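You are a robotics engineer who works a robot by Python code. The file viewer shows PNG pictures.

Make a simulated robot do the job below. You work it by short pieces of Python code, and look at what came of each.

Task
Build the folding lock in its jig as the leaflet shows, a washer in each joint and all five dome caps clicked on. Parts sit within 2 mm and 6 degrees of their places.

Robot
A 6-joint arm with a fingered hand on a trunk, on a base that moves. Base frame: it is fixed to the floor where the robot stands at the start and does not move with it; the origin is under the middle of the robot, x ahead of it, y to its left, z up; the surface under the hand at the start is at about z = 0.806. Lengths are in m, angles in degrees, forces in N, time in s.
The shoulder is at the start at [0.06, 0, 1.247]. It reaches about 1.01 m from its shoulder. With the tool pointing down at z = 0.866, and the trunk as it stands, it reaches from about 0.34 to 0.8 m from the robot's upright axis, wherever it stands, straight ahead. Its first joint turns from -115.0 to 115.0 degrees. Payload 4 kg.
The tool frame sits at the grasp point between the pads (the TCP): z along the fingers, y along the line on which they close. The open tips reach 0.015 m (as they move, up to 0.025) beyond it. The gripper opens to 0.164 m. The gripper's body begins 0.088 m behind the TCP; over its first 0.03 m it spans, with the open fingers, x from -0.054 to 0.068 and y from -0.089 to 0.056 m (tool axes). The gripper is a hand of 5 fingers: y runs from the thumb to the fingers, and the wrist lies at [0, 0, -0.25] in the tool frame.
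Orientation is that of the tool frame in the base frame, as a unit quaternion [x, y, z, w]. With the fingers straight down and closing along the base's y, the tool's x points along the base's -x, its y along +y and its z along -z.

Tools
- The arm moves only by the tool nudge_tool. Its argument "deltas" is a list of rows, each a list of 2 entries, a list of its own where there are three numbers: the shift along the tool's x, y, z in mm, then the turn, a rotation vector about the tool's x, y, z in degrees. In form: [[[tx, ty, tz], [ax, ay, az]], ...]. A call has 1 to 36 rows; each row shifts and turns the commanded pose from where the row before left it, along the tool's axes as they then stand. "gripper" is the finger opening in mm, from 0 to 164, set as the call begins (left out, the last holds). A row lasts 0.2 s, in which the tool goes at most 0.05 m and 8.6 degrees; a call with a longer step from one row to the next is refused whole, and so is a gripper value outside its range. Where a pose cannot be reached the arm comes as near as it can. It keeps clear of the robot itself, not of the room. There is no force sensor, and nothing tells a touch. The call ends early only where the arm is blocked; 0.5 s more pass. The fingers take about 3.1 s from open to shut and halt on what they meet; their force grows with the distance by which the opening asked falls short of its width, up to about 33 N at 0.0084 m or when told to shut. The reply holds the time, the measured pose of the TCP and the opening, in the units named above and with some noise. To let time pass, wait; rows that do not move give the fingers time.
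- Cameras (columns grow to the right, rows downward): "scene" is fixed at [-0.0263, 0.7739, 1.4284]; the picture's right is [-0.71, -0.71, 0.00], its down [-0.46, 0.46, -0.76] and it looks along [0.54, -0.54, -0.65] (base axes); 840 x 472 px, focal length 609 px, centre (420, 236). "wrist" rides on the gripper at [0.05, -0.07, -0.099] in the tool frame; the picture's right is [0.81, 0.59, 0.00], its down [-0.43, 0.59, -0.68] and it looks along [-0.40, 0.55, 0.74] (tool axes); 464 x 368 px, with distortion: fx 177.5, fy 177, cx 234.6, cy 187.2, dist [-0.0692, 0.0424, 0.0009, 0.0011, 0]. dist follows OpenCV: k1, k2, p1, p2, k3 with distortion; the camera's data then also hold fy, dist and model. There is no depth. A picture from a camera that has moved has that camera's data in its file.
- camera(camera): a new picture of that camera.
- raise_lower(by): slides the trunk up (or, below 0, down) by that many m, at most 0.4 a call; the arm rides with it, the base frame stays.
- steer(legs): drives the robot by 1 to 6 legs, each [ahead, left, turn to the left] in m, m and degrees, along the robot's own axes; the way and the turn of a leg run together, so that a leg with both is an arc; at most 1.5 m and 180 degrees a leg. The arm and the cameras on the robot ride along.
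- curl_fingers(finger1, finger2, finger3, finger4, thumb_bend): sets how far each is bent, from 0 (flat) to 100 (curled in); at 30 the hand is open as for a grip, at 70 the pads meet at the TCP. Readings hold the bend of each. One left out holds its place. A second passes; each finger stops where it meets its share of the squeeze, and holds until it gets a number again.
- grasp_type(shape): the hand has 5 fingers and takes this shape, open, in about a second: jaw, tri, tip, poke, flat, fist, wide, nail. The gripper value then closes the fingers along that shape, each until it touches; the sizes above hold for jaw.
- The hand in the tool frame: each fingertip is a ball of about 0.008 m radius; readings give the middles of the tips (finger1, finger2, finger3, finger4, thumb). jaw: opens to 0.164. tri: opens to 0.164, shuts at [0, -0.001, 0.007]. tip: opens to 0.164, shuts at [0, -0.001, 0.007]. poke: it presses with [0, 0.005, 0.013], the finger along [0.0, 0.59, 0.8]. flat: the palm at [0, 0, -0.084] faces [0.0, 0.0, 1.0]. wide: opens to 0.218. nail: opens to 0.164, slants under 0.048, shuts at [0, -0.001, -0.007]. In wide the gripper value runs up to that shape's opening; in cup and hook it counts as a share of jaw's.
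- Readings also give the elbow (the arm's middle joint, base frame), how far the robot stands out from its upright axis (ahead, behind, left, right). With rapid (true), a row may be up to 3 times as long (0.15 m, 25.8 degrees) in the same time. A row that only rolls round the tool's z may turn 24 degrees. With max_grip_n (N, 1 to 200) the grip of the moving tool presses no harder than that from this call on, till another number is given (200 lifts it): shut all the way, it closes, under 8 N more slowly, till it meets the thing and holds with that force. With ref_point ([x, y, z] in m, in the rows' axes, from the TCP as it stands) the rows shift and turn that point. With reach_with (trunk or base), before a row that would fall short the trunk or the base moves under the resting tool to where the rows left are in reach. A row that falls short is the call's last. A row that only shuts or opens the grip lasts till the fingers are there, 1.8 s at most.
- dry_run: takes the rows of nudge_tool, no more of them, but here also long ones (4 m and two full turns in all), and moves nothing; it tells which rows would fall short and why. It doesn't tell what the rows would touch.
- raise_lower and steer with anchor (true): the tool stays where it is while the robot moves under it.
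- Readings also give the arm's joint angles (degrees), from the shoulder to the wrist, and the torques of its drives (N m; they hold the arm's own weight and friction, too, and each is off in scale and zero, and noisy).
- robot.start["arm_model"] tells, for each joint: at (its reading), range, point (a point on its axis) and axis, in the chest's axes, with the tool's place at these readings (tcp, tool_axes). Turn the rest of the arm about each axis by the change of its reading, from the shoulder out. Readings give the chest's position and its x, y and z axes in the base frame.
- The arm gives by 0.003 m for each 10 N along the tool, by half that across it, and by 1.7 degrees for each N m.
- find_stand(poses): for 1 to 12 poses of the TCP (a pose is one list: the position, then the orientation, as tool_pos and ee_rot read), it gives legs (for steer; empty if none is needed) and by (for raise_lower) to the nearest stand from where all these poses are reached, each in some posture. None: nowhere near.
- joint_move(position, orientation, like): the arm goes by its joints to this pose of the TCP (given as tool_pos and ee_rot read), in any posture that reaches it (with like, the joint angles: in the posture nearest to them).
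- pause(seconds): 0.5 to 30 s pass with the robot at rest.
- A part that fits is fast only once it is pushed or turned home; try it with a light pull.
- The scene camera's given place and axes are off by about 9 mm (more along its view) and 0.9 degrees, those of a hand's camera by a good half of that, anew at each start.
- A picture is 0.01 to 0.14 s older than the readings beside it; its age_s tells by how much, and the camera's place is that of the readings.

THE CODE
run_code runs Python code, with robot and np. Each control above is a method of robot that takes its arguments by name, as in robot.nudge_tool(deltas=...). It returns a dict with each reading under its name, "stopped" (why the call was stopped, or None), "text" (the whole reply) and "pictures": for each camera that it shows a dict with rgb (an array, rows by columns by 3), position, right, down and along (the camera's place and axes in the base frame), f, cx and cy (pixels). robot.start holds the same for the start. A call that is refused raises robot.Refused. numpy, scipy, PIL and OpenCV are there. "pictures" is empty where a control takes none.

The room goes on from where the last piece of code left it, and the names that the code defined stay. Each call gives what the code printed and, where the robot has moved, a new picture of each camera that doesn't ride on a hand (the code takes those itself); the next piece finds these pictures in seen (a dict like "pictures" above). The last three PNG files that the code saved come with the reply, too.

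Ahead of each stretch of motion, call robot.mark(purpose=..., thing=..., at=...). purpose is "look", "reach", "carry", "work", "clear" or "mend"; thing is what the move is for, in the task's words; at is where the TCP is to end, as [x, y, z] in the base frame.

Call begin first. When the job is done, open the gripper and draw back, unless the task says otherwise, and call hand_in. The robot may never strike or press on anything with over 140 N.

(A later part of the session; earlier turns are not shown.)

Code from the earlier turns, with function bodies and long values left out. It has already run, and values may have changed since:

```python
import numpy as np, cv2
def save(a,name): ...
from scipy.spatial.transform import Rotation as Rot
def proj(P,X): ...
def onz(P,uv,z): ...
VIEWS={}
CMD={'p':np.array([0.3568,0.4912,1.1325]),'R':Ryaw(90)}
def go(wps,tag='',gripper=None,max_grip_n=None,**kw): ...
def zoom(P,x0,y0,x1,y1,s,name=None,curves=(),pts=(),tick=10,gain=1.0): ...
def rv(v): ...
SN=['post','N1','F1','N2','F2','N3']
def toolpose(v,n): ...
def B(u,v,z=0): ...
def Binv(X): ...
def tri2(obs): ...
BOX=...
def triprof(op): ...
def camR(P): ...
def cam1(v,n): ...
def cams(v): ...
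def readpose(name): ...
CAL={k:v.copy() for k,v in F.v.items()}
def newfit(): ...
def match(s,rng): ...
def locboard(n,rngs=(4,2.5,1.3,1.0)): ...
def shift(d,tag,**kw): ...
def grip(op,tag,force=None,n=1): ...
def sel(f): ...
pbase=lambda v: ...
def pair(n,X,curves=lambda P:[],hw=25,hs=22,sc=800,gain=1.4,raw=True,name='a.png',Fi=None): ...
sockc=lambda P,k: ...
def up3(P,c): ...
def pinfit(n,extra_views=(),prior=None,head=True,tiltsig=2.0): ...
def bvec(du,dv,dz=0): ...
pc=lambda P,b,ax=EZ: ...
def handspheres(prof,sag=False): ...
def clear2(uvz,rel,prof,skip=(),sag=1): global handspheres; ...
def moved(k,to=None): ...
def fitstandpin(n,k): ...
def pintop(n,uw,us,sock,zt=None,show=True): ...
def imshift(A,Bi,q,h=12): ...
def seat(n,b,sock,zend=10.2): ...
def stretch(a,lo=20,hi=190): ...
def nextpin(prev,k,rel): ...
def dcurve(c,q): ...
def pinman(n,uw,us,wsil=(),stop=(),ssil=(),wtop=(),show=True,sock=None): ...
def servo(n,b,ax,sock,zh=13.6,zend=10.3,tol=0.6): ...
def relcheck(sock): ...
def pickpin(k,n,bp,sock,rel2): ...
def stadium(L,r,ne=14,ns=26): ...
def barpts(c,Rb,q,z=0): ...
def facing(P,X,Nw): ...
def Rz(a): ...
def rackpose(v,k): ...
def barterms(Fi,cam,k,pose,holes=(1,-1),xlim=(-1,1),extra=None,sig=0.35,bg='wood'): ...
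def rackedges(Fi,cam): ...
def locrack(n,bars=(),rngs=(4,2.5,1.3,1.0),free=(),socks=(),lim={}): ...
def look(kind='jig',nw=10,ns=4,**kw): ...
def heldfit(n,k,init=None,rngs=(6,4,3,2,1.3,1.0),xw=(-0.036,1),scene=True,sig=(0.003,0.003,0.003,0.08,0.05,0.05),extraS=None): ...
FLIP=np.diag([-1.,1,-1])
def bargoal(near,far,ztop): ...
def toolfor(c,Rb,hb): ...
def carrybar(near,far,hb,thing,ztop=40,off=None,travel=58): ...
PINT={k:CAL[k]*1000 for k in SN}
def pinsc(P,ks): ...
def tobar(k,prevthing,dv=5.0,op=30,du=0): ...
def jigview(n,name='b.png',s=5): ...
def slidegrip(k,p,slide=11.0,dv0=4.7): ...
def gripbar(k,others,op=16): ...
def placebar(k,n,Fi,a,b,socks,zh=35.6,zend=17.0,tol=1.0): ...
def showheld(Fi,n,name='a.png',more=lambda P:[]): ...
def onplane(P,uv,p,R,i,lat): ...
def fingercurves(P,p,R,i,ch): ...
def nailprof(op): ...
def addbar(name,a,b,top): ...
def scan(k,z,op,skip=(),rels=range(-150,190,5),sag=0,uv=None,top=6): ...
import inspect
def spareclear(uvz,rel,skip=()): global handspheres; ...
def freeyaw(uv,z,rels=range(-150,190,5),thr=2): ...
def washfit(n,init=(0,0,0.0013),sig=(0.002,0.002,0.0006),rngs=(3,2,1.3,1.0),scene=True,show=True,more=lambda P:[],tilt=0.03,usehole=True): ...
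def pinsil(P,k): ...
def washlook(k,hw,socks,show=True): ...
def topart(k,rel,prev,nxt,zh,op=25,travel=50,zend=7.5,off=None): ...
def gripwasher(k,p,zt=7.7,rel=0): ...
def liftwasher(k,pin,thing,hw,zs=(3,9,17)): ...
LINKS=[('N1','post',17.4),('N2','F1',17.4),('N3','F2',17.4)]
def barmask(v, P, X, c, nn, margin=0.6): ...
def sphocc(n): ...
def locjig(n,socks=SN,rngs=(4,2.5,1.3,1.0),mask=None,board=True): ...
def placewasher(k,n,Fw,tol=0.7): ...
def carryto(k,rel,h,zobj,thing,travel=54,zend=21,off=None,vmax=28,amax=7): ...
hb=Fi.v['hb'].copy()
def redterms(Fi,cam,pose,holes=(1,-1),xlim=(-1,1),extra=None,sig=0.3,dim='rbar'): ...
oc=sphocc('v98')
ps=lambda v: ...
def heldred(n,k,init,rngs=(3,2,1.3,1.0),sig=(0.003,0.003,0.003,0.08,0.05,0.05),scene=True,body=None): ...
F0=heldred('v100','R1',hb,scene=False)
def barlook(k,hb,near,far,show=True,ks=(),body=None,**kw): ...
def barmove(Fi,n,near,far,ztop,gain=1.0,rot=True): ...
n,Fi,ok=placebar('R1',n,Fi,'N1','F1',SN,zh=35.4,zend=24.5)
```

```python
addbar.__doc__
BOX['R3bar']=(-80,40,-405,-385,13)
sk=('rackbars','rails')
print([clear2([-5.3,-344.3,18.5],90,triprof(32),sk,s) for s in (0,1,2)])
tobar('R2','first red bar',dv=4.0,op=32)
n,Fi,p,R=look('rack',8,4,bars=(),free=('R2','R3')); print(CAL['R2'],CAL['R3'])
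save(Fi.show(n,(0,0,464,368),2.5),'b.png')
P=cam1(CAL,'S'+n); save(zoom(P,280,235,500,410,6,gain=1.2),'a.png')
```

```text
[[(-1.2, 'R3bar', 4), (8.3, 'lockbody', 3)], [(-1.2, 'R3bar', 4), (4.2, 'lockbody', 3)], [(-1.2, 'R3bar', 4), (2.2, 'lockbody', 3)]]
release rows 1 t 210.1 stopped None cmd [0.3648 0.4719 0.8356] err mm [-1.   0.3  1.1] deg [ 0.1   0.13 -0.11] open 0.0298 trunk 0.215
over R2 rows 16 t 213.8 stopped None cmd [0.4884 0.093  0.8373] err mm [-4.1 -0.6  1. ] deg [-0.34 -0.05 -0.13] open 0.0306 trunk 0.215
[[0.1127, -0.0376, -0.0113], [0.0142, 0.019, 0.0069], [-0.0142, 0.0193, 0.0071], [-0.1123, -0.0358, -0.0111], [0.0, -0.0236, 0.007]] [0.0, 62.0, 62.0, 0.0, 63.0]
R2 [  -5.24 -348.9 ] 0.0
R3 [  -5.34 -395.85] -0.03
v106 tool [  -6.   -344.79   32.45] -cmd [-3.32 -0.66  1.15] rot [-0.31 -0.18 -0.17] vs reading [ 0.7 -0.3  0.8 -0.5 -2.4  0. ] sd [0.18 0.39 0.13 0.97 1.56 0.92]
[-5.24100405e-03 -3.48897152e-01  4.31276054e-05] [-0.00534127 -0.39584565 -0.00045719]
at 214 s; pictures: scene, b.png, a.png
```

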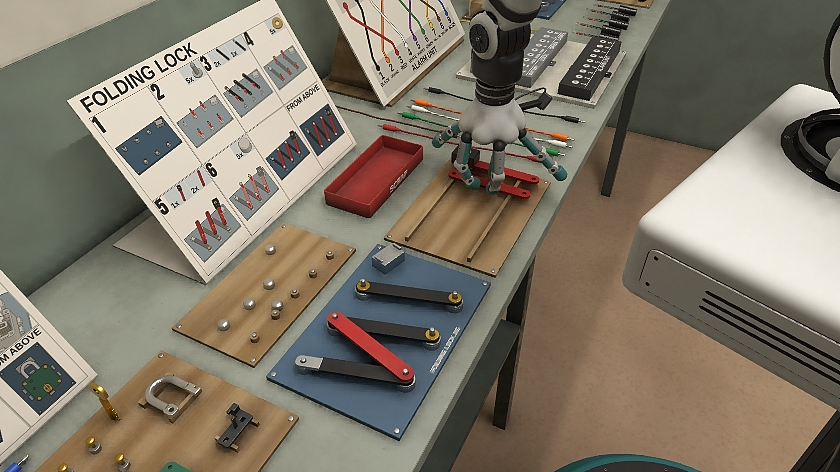

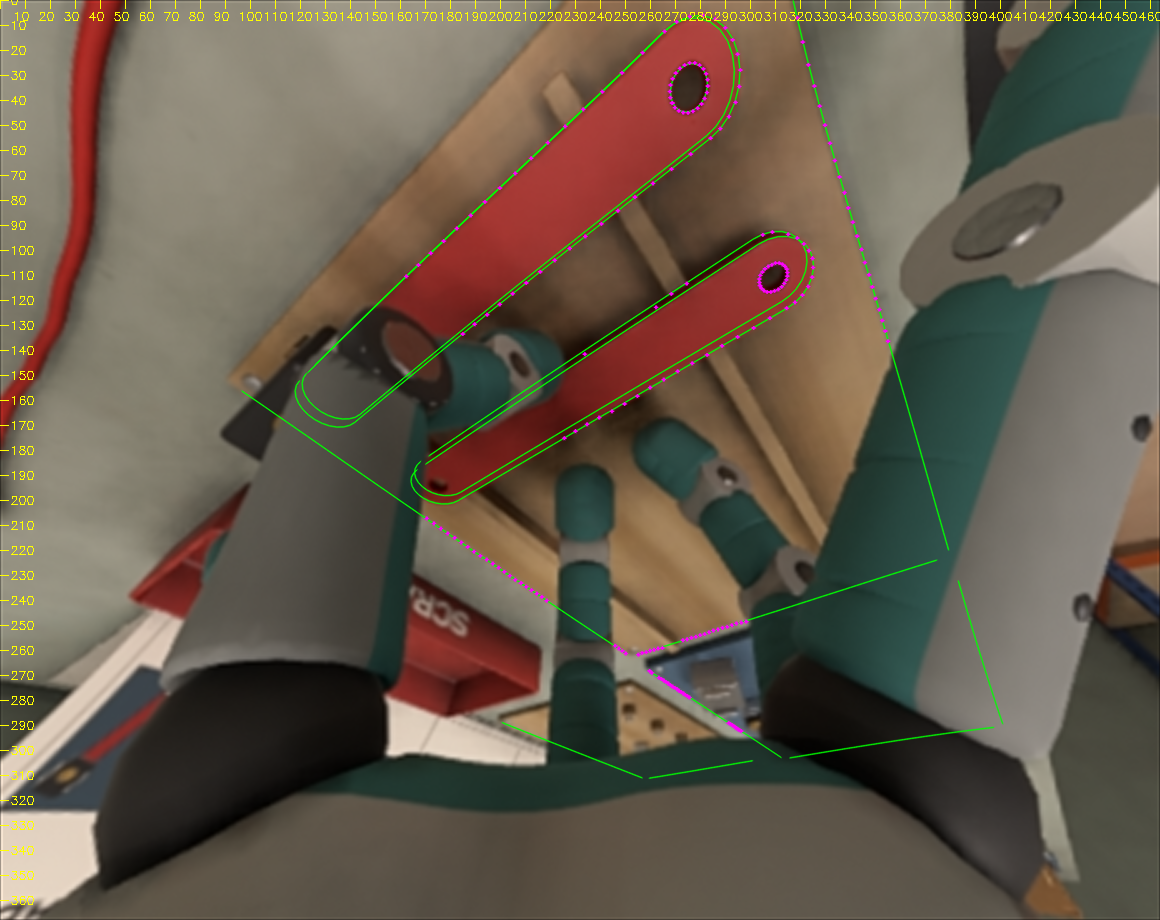

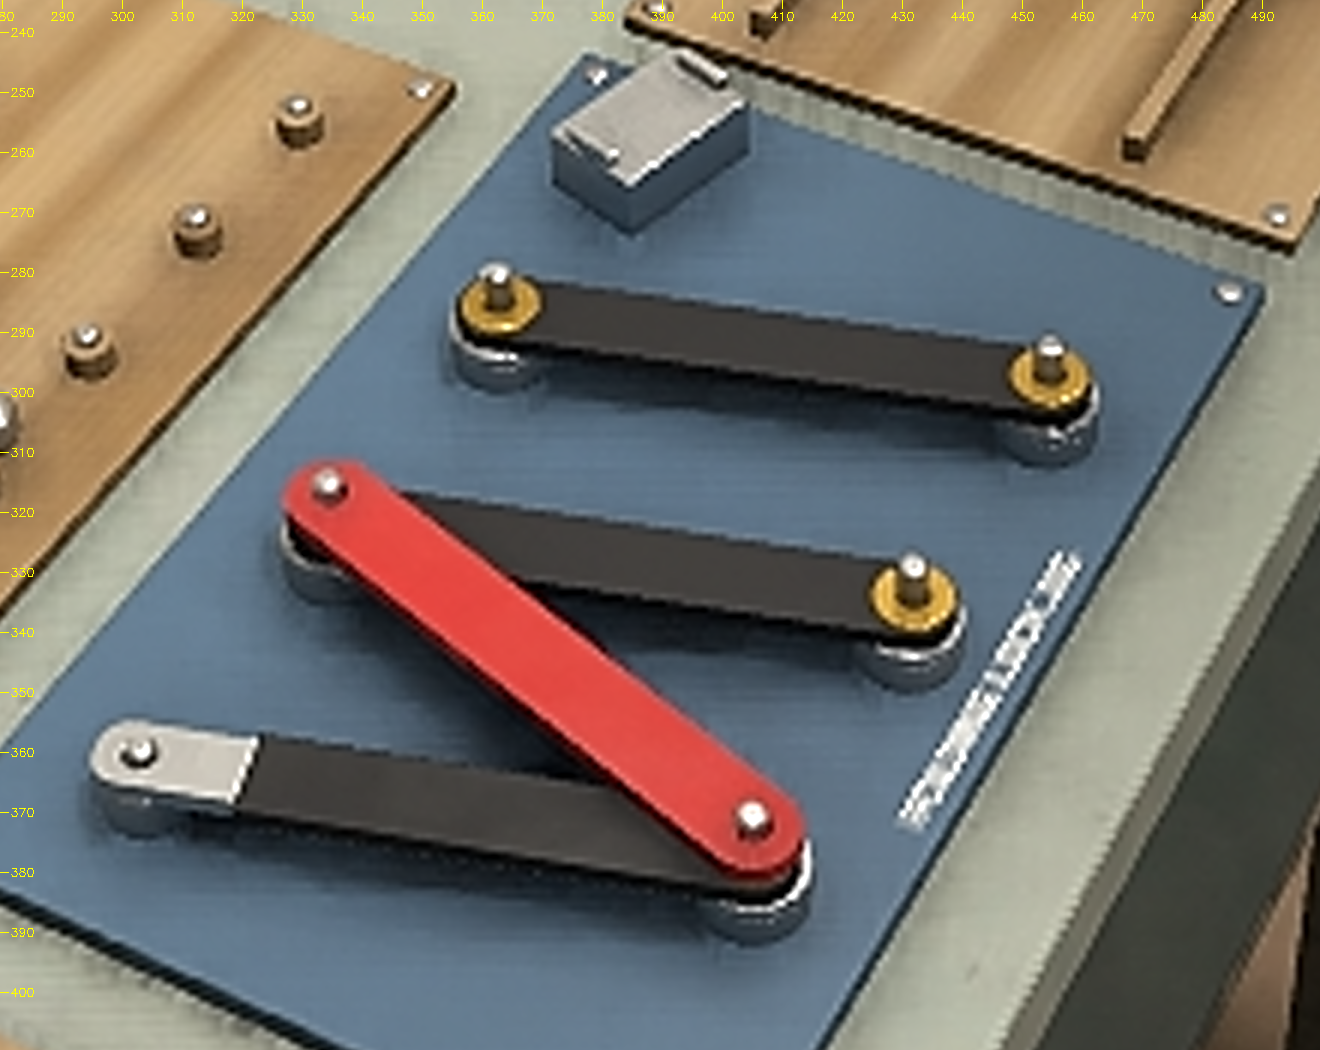

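```python
u,v=CAL['R2'][:2]*1000; d=np.array([u,v+4.3,18.5])-Binv(p)
r=go([(CMD['p']+bvec(*d),None)],'down R2',vmax=8,amax=4,vend=2); print(r['fingertips'])
n,Fi,p,R=look('rack',5,2,bars=(),free=('R2','R3'),rngs=(5,4,2.5,1.3,1)); e=Binv(p)[1]-CAL['R2'][1]*1000; print('tool-bar v',e.round(2))
if abs(e-3.5)<2.2 and abs(Binv(p)[2]-18.5)<1.2:
    r=grip(16,'grip R2'); print(r['fingertips'],r['bend'])
    n,Fi,p,R=look('rack',6,3,bars=('R3',)); Fi=heldred(n,'R2',np.array([0.0003,-0.001,0.0048,0,0,0]),rngs=(5,4,3,2,1.3,1)); showheld(Fi,n)
```

```text
down R2 rows 3 t 214.7 stopped None cmd [0.489  0.0934 0.8233] err mm [-4.2 -0.3  0.3] deg [-0.36  0.06 -0.13] open 0.0306 trunk 0.215
[[0.1127, -0.0376, -0.0113], [0.0142, 0.019, 0.0069], [-0.0142, 0.0193, 0.0071], [-0.1123, -0.0358, -0.0111], [0.0, -0.0236, 0.007]]
R2 [  -5.29 -349.28] -0.61
R3 [  -5.37 -395.51] -0.02
v107 tool [  -5.34 -343.78   18.61] -cmd [-3.68  0.09  1.25] rot [-0.31 -0.15 -0.18] vs reading [ 0.3 -0.2  1.3 -0.5 -3.  -0.7] sd [0.17 0.42 0.12 0.9  1.41 1.08]
tool-bar v 5.5
grip R2 rows 1 t 216.0 stopped None cmd [0.489  0.0934 0.8233] err mm [-4.1 -0.3  0.3] deg [-0.34 -0.05 -0.13] open 0.0232 trunk 0.215
[[0.1018, -0.0335, -0.001], [0.0077, 0.0146, 0.0052], [-0.0081, 0.0132, 0.004], [-0.1019, -0.0328, -0.0018], [-0.0003, -0.0154, 0.0048]] [15.0, 68.0, 68.0, 16.0, 65.0]
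v108 tool [  -5.27 -343.92   18.7 ] -cmd [-3.56 -0.03  1.35] rot [-0.32 -0.2  -0.18] vs reading [ 0.3 -0.2  1.5 -0.8 -2.5 -0.6] sd [0.07 0.03 0.11 0.67 1.12 0.53]
held [-0.21 -1.19  3.95] [-2.45 -0.45  0.16] sd [0.07 0.09 0.11] [0.45 0.11 0.09] [18, 15, 5, 25, 25, 17, 10, 25, 25]
holes (top) near [ -70.05 -344.62   14.16] far [  59.94 -345.65   15.37] roll 2.1
at 216 s; pictures: scene, a.png
```

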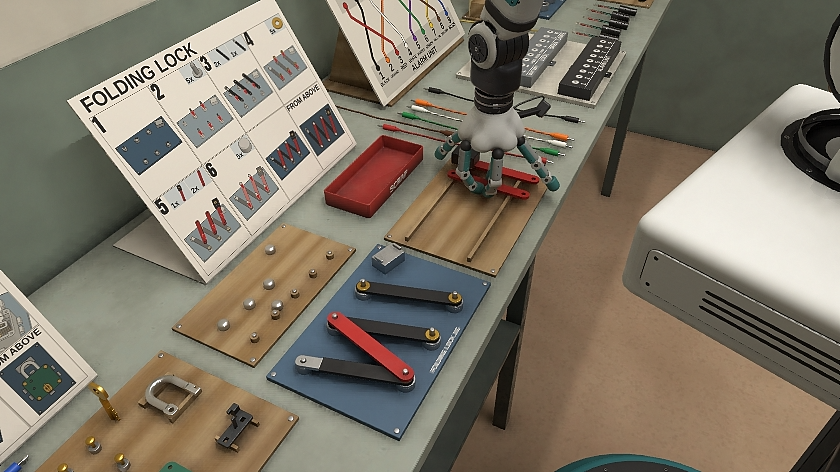

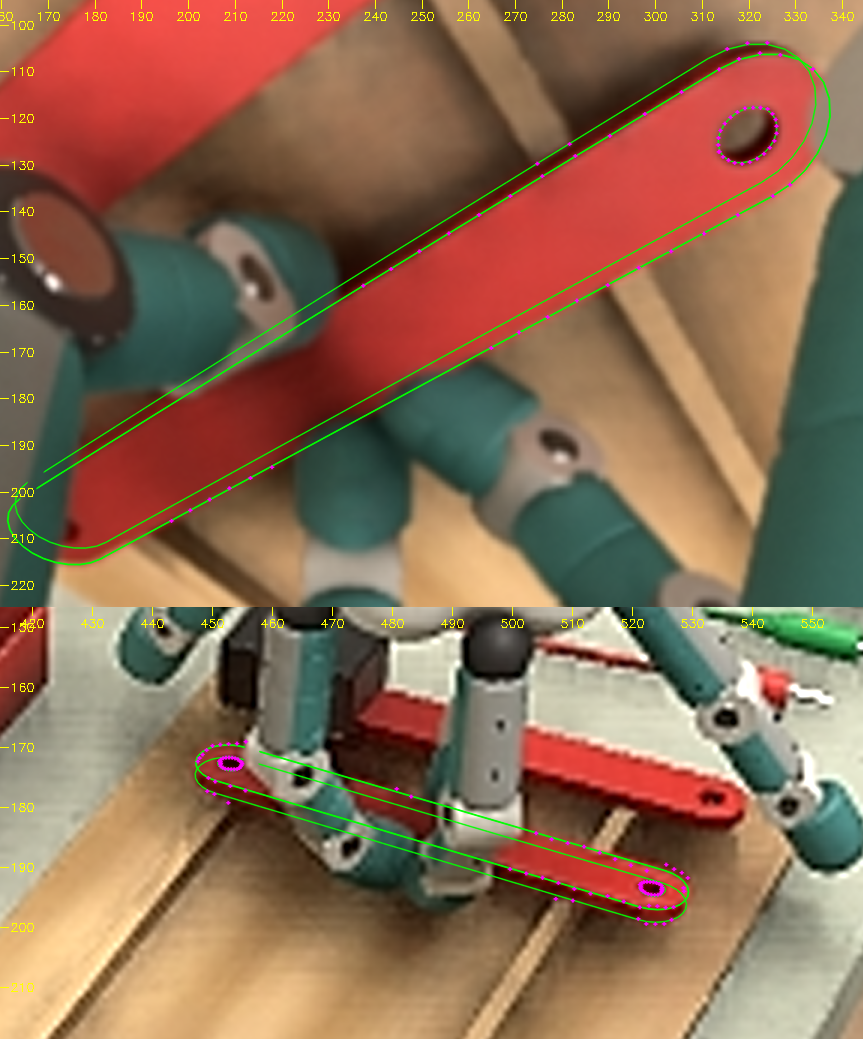

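```python
LINKS.append(('N1','F1',23.4)); addbar('R1',PINT['N1'],PINT['F1'],23.4)
hb=Fi.v['hb'].copy(); hb[2]+=0.0012
carrybar(PINT['N2'],PINT['F2'],hb,'second red bar',ztop=39,off=np.array([-0.0024,0.0010,0.0008]))
n,Fi,e=barlook('R2',hb,PINT['N2'],PINT['F2'],ks=['N2','F2'])
if max(np.linalg.norm(x_) for x_ in e)<3.5:
    n,Fi,ok=placebar('R2',n,Fi,'N2','F2',SN,zh=35.4,zend=24.5); print(ok)
```

```text
carry rows 18 t 220.1 stopped None cmd [0.386  0.4034 0.8493] err mm [-1.2  2.3 -0.1] deg [-0.18  0.05 -0.16] open 0.0219 trunk 0.215
[[0.0998, -0.0321, 0.0004], [0.0088, 0.0118, 0.0051], [-0.009, 0.0124, 0.0052], [-0.089, -0.0288, 0.0043], [-0.0002, -0.0175, 0.0056]] [17.0, 67.0, 67.0, 27.0, 64.0]
v109 tool [ -4.79 -16.55  44.18] -cmd [-2.23  1.13  0.89] rot [-0.14 -0.11  0.02] vs reading [-0.3 -0.6  0.6  0.3 -2.   3.5] sd [0.05 0.06 0.07 0.58 0.78 0.33]
held [ 0.08 -1.61  5.71] [-3.26  0.49 -1.28] sd [0.06 0.1  0.15] [0.5  0.16 0.1 ] [17, 14, 4, 25, 17, 16, 10, 0, 25]
holes (top) near [-68.29  -1.86  39.52] far [ 57.46 -34.79  37.58] roll 0.7
err near [0.69 1.8 ] far [-0.2  -1.33]
align R2 rows 2 t 220.9 stopped None cmd [0.3861 0.4038 0.8461] err mm [-2.6  1.   1. ] deg [-0.08  0.09 -0.31] open 0.0219 trunk 0.215
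v110 tool [ -4.85 -16.56  40.89] -cmd [-2.34  0.71  0.77] rot [-0.02  0.02 -0.23] vs reading [ 0.4 -0.6  0.  -0.7 -0.4  1.6] sd [0.05 0.06 0.06 0.57 0.79 0.34]
held [-0.11 -1.44  5.84] [-2.74  1.02 -1.19] sd [0.07 0.15 0.22] [0.51 0.22 0.15] [16, 15, 6, 24, 15, 7, 5, 0, 25]
holes (top) near [-67.56   0.16  35.88] far [ 57.09 -36.7   34.4 ] roll -0.3
err near [-0.04 -0.15] far [0.16 0.65]
thread R2 rows 3 t 221.8 stopped None cmd [0.386 0.404 0.839] err mm [-2.4  1.5  0.3] deg [0.32 0.26 0.05] open 0.0219 trunk 0.215
v111 tool [ -4.88 -16.44  34.39] -cmd [-2.32  0.69  1.4 ] rot [0.14 0.12 0.07] vs reading [ 0.3 -0.7  0.8 -1.8 -1.6  0.5] sd [0.05 0.05 0.06 0.56 0.79 0.33]
held [-0.   -1.69  5.67] [-3.04 -0.13 -1.34] sd [0.07 0.18 0.26] [0.53 0.27 0.18] [17, 14, 1, 24, 15, 8, 1, 0, 24]
holes (top) near [-67.94  -0.66  27.91] far [ 57.15 -36.    29.71] roll 0.3
err near [0.23 0.66] far [-0.   -0.06]
seat R2 rows 3 t 222.5 stopped None cmd [0.386  0.4041 0.8347] err mm [-2.2  1.9 -0.1] deg [0.32 0.26 0.05] open 0.0218 trunk 0.215
v112 tool [ -4.6  -16.23  29.92] -cmd [-2.16  0.81  1.23] rot [0.1  0.13 0.07] vs reading [-0.1 -1.3  0.7 -3.4 -1.3  1. ] sd [0.04 0.05 0.05 0.48 0.66 0.31]
held [-0.03 -1.2   6.37] [-2.71  1.16 -1.73] sd [0.07 0.14 0.2 ] [0.51 0.22 0.15] [17, 15, 1, 16, 15, 7, 0, 0, 20]
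holes (top) near [-67.61  -0.42  24.2 ] far [ 57.71 -34.97  23.02] roll -0.0
err near [-0.    0.42] far [-0.47 -1.1 ]
True
at 223 s; pictures: scene, a.png
```

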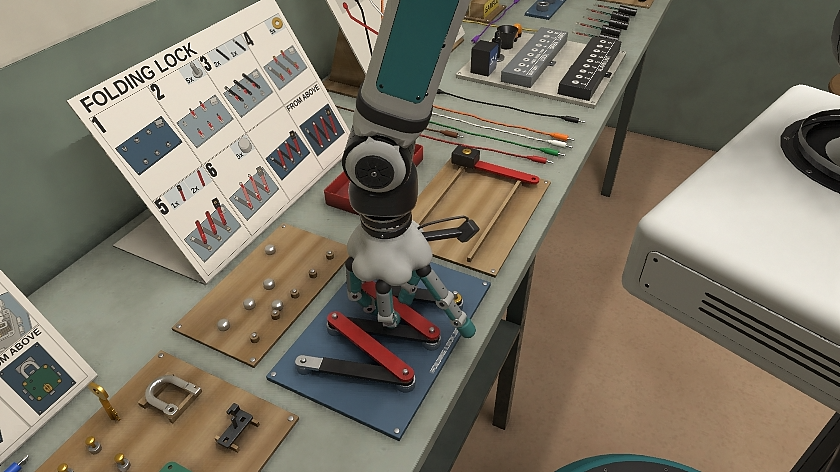

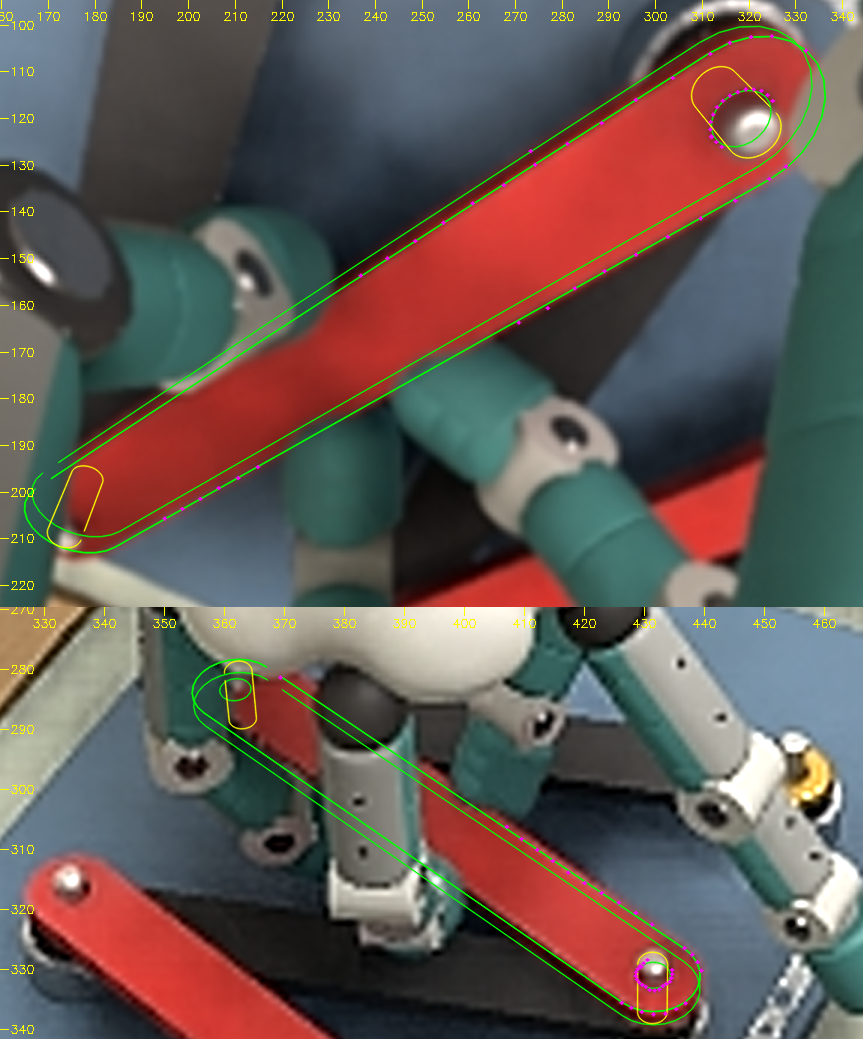

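```python
P=cam1(CAL,'S'+n); save(zoom(P,440,135,550,195,13,gain=1.8),'a.png')
out=[]
P=cam1(CAL,'Sv106'); out.append(cv2.resize(zoom(P,362,235,414,280,15,gain=1.2),(780,675)))
P=cam1(CAL,'v65'); out.append(cv2.resize(zoom(P,90,70,194,160,7.5,gain=1.2),(780,675)))
save(np.hstack(out),'b.png')
# which wrist views see the seat / the lock body best
def vis(X):
    o=[]
    for m in VIEWS:
        if m not in CAL: continue
        try: P=cam1(CAL,m)
        except Exception: continue
        cc=(X-P['position'])@camR(P)
        if cc[2]<0.03: continue
        q=proj(P,X)[0]
        if not(15<q[0]<450 and 15<q[1]<300): continue
        try: ok=sphocc(m)(CAL,P,X[None],None,None)[0]
        except Exception: ok=None
        if ok: o.append((round(np.linalg.norm(cc)*1000),m,q.round().tolist()))
    return sorted(o)[:14]
print(vis(B(57,-108,18))); print(vis(B(53,-396,35)))
```

```text
[(117, 'v70', [81.0, 105.0]), (118, 'v69', [81.0, 105.0]), (121, 'v68', [82.0, 102.0]), (130, 'v71', [100.0, 95.0]), (139, 'v59', [111.0, 135.0]), (147, 'v76', [39.0, 143.0]), (148, 'v58', [120.0, 128.0]), (148, 'v77', [39.0, 142.0]), (149, 'v75', [46.0, 138.0]), (151, 'v16', [142.0, 158.0]), (152, 'v14', [144.0, 157.0]), (152, 'v15', [144.0, 158.0]), (153, 'v57', [125.0, 124.0]), (155, 'v13', [142.0, 158.0])]
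[(136, 'v107', [111.0, 185.0]), (136, 'v108', [111.0, 185.0]), (142, 'v53', [19.0, 119.0]), (147, 'v52', [58.0, 126.0]), (577, 'v2', [52.0, 218.0])]
at 223 s; pictures: a.png, b.png
```

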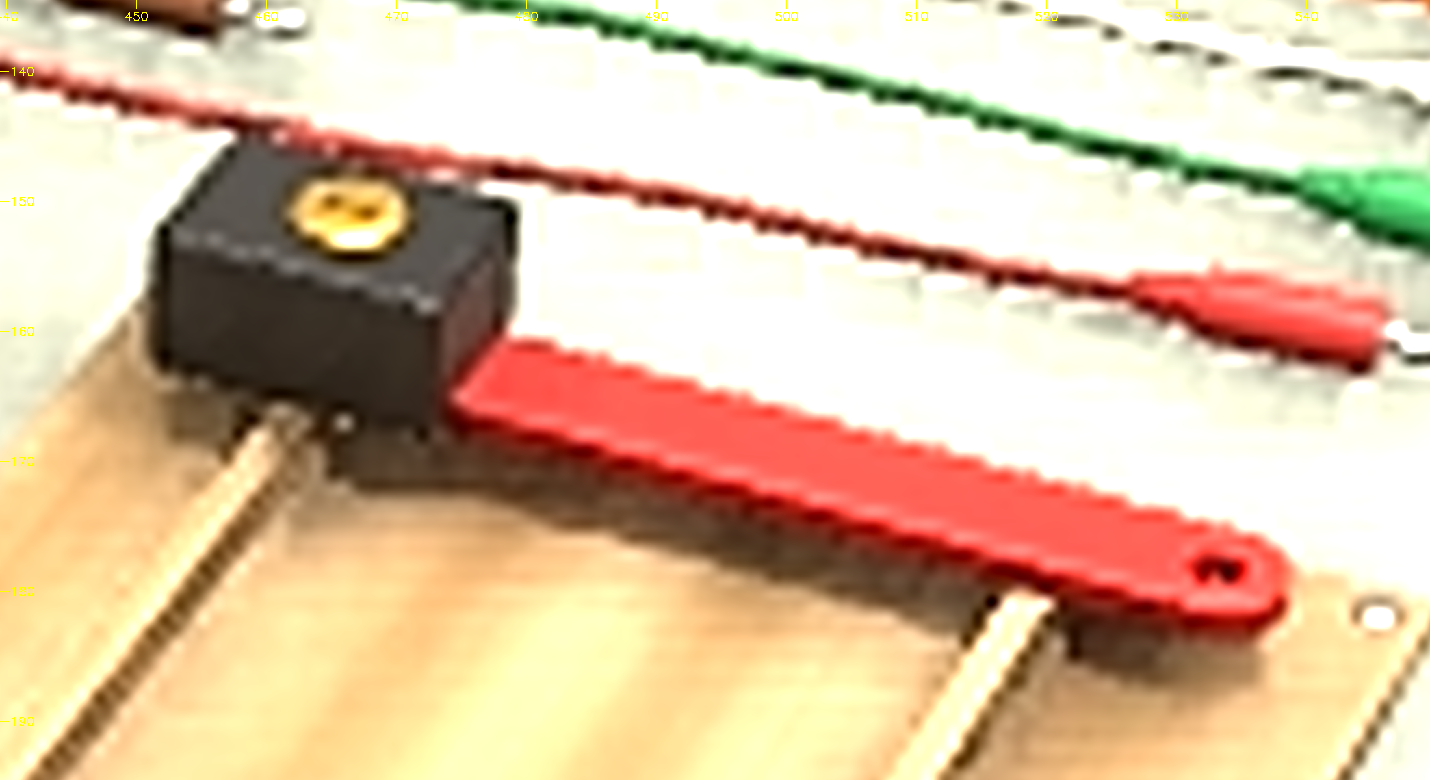

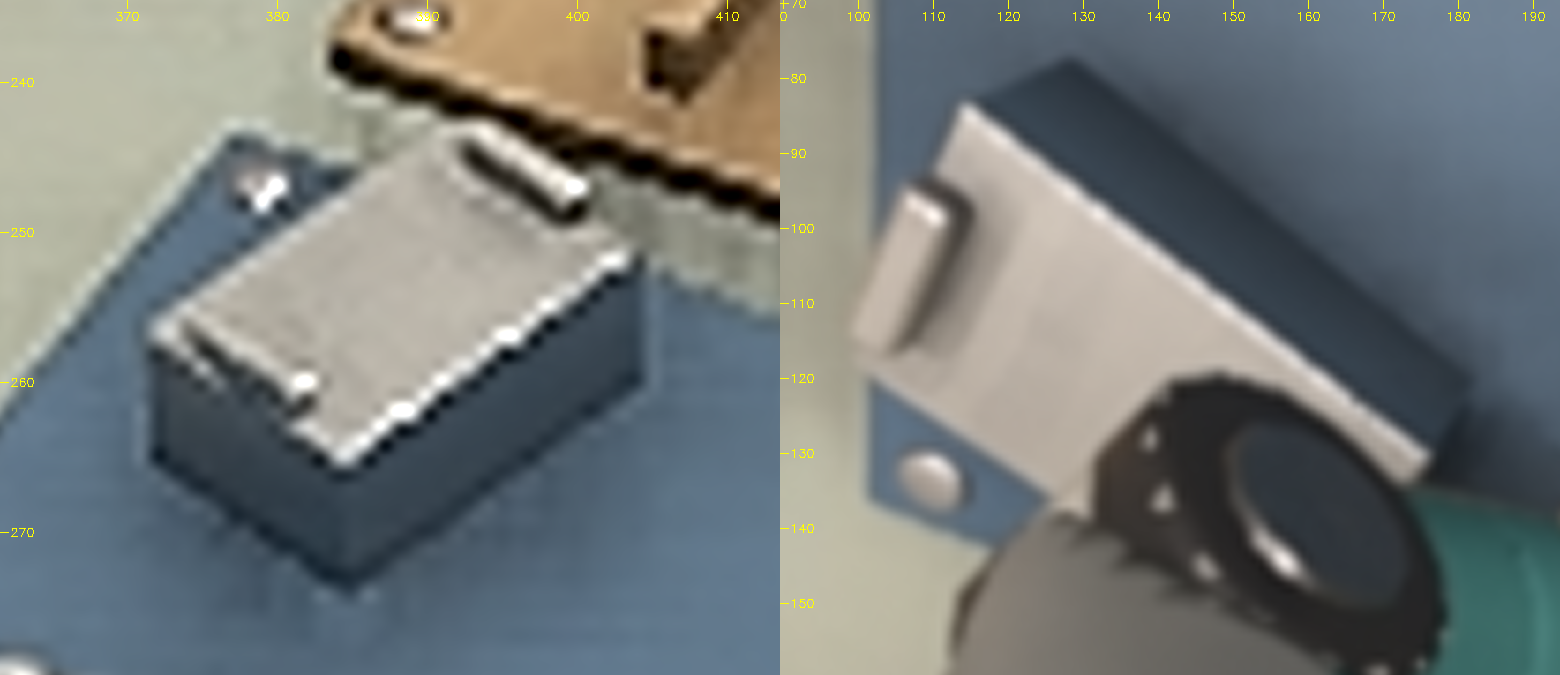

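```python
def boxcurves(P,c,Rb,x0,x1,y0,y1,z0,z1):
    f=lambda pts:proj(P,c+np.array(pts)/1000@Rb.T)
    ring=lambda z:[[x0,y0,z],[x1,y0,z],[x1,y1,z],[x0,y1,z],[x0,y0,z]]
    den=lambda pts:np.vstack([np.linspace(a,b,8) for a,b in zip(pts[:-1],pts[1:])])
    return [f(den(ring(z0))),f(den(ring(z1)))]+[f([[x,y,z0],[x,y,z1]]) for x in(x0,x1) for y in(y0,y1)]
# corners by hand from the two pictures
Ps=cam1(CAL,'Sv106'); Pw=cam1(CAL,'v65')
def T(qs,qw): 
    X=tri2(Ps,np.array(qs,float),Pw,np.array(qw,float)); return Binv(X[0] if isinstance(X,tuple) else X).round(1)
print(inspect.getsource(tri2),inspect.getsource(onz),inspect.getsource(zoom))
```

```text
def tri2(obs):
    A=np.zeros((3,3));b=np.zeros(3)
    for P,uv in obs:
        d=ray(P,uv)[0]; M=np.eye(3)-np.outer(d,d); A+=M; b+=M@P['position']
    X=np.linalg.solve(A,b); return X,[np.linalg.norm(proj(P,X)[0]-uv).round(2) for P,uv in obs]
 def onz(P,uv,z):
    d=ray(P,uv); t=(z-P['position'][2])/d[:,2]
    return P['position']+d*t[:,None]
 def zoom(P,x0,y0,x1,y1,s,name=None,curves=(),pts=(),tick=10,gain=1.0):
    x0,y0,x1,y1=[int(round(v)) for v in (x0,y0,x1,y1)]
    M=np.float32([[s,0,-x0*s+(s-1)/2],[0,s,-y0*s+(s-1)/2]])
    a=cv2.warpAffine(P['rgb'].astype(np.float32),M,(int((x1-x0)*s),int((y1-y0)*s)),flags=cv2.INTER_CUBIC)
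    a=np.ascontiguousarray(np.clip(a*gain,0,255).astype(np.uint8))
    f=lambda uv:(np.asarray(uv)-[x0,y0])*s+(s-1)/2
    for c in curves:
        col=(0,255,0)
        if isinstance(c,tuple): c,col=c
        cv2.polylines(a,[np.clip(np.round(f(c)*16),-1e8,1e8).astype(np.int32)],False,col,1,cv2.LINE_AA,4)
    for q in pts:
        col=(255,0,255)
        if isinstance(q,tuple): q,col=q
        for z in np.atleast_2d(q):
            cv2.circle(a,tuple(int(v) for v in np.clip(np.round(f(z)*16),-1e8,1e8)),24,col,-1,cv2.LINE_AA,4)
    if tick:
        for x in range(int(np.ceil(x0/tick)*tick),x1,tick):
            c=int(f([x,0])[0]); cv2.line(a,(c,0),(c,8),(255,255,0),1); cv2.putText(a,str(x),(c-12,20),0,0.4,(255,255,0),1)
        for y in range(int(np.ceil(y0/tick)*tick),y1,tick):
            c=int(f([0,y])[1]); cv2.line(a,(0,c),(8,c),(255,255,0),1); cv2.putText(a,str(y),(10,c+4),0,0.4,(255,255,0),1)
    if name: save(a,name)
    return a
at 223 s; pictures: none, as the robot has not moved
```

```python
zS=lambda x,y:np.array([362+(x-7)/15,235+(y-7)/15]); zW=lambda x,y:np.array([90+(x-780-3.25)/7.5,70+(y-3.25)/7.5])
PINT['seat']=(57.2,-107.7)
cS,RS=bargoal(PINT['N3'],PINT['seat'],0); oS=B(*PINT['seat'],0); loc=lambda X:((X-oS)@RS*1000).round(1)
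for nm,a,b in [('top near -v',(637,250),(965,102)),('top near +v',(345,462),(1432,456)),('bot near -v',(643,380),(1072,57)),('bot near +v',(345,590),(1470,383)),('rail -v near top',(580,185),(925,195)),('rail -v far top',(480,130),(875,335))]:
    X,e=tri2([(Ps,zS(*a)),(Pw,zW(*b))]); print(nm,loc(X),e)
for nm,a,z in [('top far +v',(150,325),18.5),('rail +v near',(305,380),22),('rail +v far',(185,312),22)]:
    print(nm,loc(onz(Ps,zS(*a)[None],B(0,0,z)[2])[0]))
P=cam1(CAL,'S'+n); zB=lambda x,y:np.array([440+(x-6)/13,135+(y-6)/13])
c3,R3=rackpose(CAL,'R3'); l3=lambda X:((X-c3)@R3*1000).round(1)
for z in (7.9,): 
    print([l3(onz(P,zB(*a)[None],B(0,0,z)[2])[0]) for a in [(155,368),(437,440)]])
for z in (31,33,35,37):
    print(z,[l3(onz(P,zB(*a)[None],B(0,0,z)[2])[0])[:2].tolist() for a in [(155,228),(437,308),(520,200),(240,135),(350,213)]])
out=[]
for m in ('v52','v108'):
    Pm=cam1(CAL,m); q=proj(Pm,B(53,-396,25))[0]; out.append(zoom(Pm,max(q[0]-60,0),q[1]-60,max(q[0]-60,0)+120,q[1]+60,6,gain=1.6,curves=boxcurves(Pm,c3,R3,42,82,-15,15,-5,21))[:720,:720])
save(np.hstack(out),'a.png')
save(zoom(P,440,135,500,180,20,gain=1.6,curves=boxcurves(P,c3,R3,42,82,-15,15,-5,21)),'b.png')
```

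```text
top near -v [-13.2 -21.2  18.5] [np.float64(0.01), np.float64(0.03)]
top near +v [-14.4  20.7  19.8] [np.float64(0.12), np.float64(0.27)]
bot near -v [-13.5 -21.    1.2] [np.float64(0.1), np.float64(0.26)]
bot near +v [-13.1  20.5   1.4] [np.float64(0.05), np.float64(0.11)]
rail -v near top [ -8.  -19.1  25.1] [np.float64(0.23), np.float64(0.61)]
rail -v far top [  5.8 -18.5  24.8] [np.float64(0.01), np.float64(0.01)]
top far +v [14.5 19.1 18.5]
rail +v near [-5.2 16.8 22. ]
rail +v far [10.4 18.  22. ]
[array([84.7, 13.3, -5. ]), array([42.6, 12. , -5. ])]
31 [[85.2, 13.7], [42.8, 14.6], [43.1, -15.1], [84.4, -13.0], [62.7, -1.7]]
33 [[83.9, 16.5], [41.7, 17.4], [42.0, -12.1], [83.2, -10.1], [61.6, 1.2]]
35 [[82.7, 19.3], [40.6, 20.2], [40.9, -9.2], [82.0, -7.2], [60.4, 4.1]]
37 [[81.5, 22.1], [39.5, 23.0], [39.8, -6.3], [80.7, -4.3], [59.3, 6.9]]
at 223 s; pictures: a.png, b.png
```

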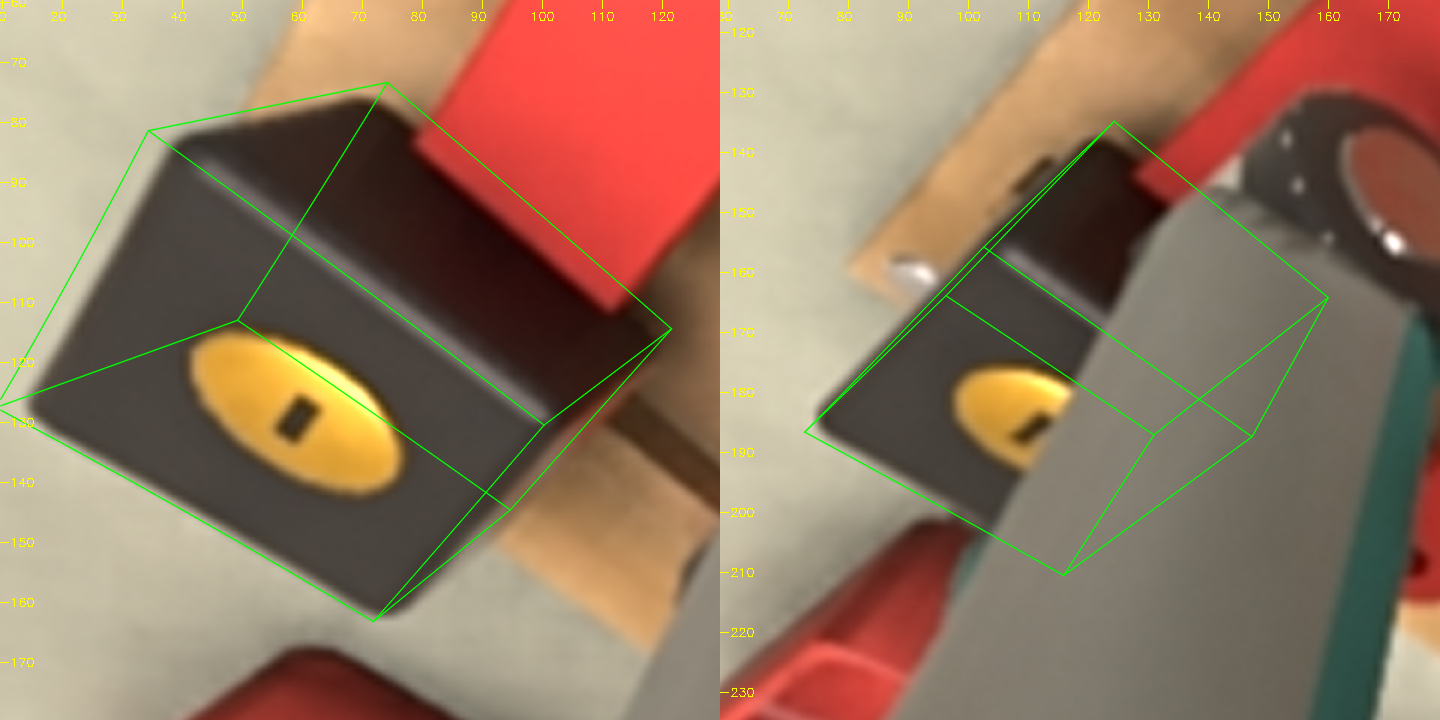

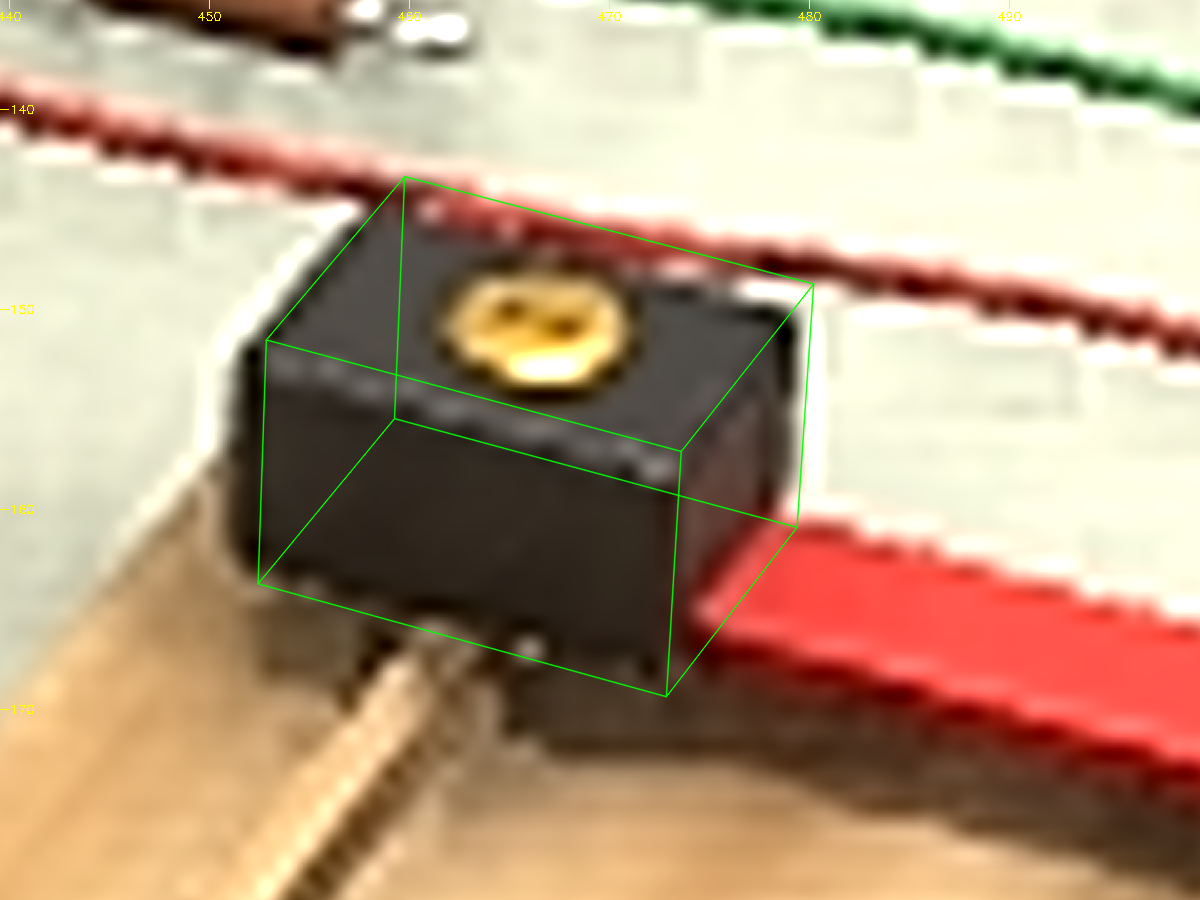

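```python
LINKS.append(('N2','F2',23.4)); addbar('R2',PINT['N2'],PINT['F2'],23.4)
BOX['lockbody']=(37,79,-410.5,-380.5,32); BOX.pop('R3bar')
for du in (12,15,18): print(du,[clear2([-5.3+du,-395.5+3.5,18.5],90,triprof(32),('rackbars','rails'),s) for s in (0,2)])
tobar('R3','second red bar',dv=3.8,op=32,du=15)
n,Fi,p,R=look('rack',8,4,bars=(),free=('R3',)); print(CAL['R3'])
save(Fi.show(n,(0,0,464,368),2.5),'b.png')
P=cam1(CAL,'S'+n); save(zoom(P,280,235,500,410,6,gain=1.2),'a.png')
```

```text
12 [[(7.7, 'lockbody', 2), (34.1, 'scrap', 3)], [(1.1, 'lockbody', 3), (34.1, 'scrap', 3)]]
15 [[(5.3, 'lockbody', 2), (32.7, 'scrap', 3)], [(3.1, 'lockbody', 3), (32.7, 'scrap', 3)]]
18 [[(3.0, 'lockbody', 2), (31.5, 'scrap', 3)], [(3.0, 'lockbody', 2), (31.5, 'scrap', 3)]]
release rows 1 t 224.1 stopped None cmd [0.386  0.4041 0.8347] err mm [-2.5  0.2  0. ] deg [ 0.33  0.26 -0.06] open 0.0321 trunk 0.215
over R3 rows 15 t 227.7 stopped None cmd [0.5173 0.0526 0.8373] err mm [-3.4  0.3  0.7] deg [ 0.04 -0.23 -0.47] open 0.0312 trunk 0.215
[[0.112, -0.0367, -0.0103], [0.0152, 0.0202, 0.0074], [-0.0138, 0.0185, 0.0058], [-0.109, -0.0354, -0.008], [0.0003, -0.0245, 0.007]] [0.0, 62.0, 62.0, 5.0, 63.0]
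R3 [  -5.32 -395.96] -0.69
v113 tool [   9.72 -391.73   32.47] -cmd [-2.71  0.    1.17] rot [ 0.03 -0.33 -0.44] vs reading [ 0.6  0.3  0.6 -0.7 -2.   0.8] sd [0.25 0.62 0.15 1.21 1.81 1.18]
[-0.00532178 -0.39596092 -0.01204959]
at 228 s; pictures: scene, b.png, a.png
```

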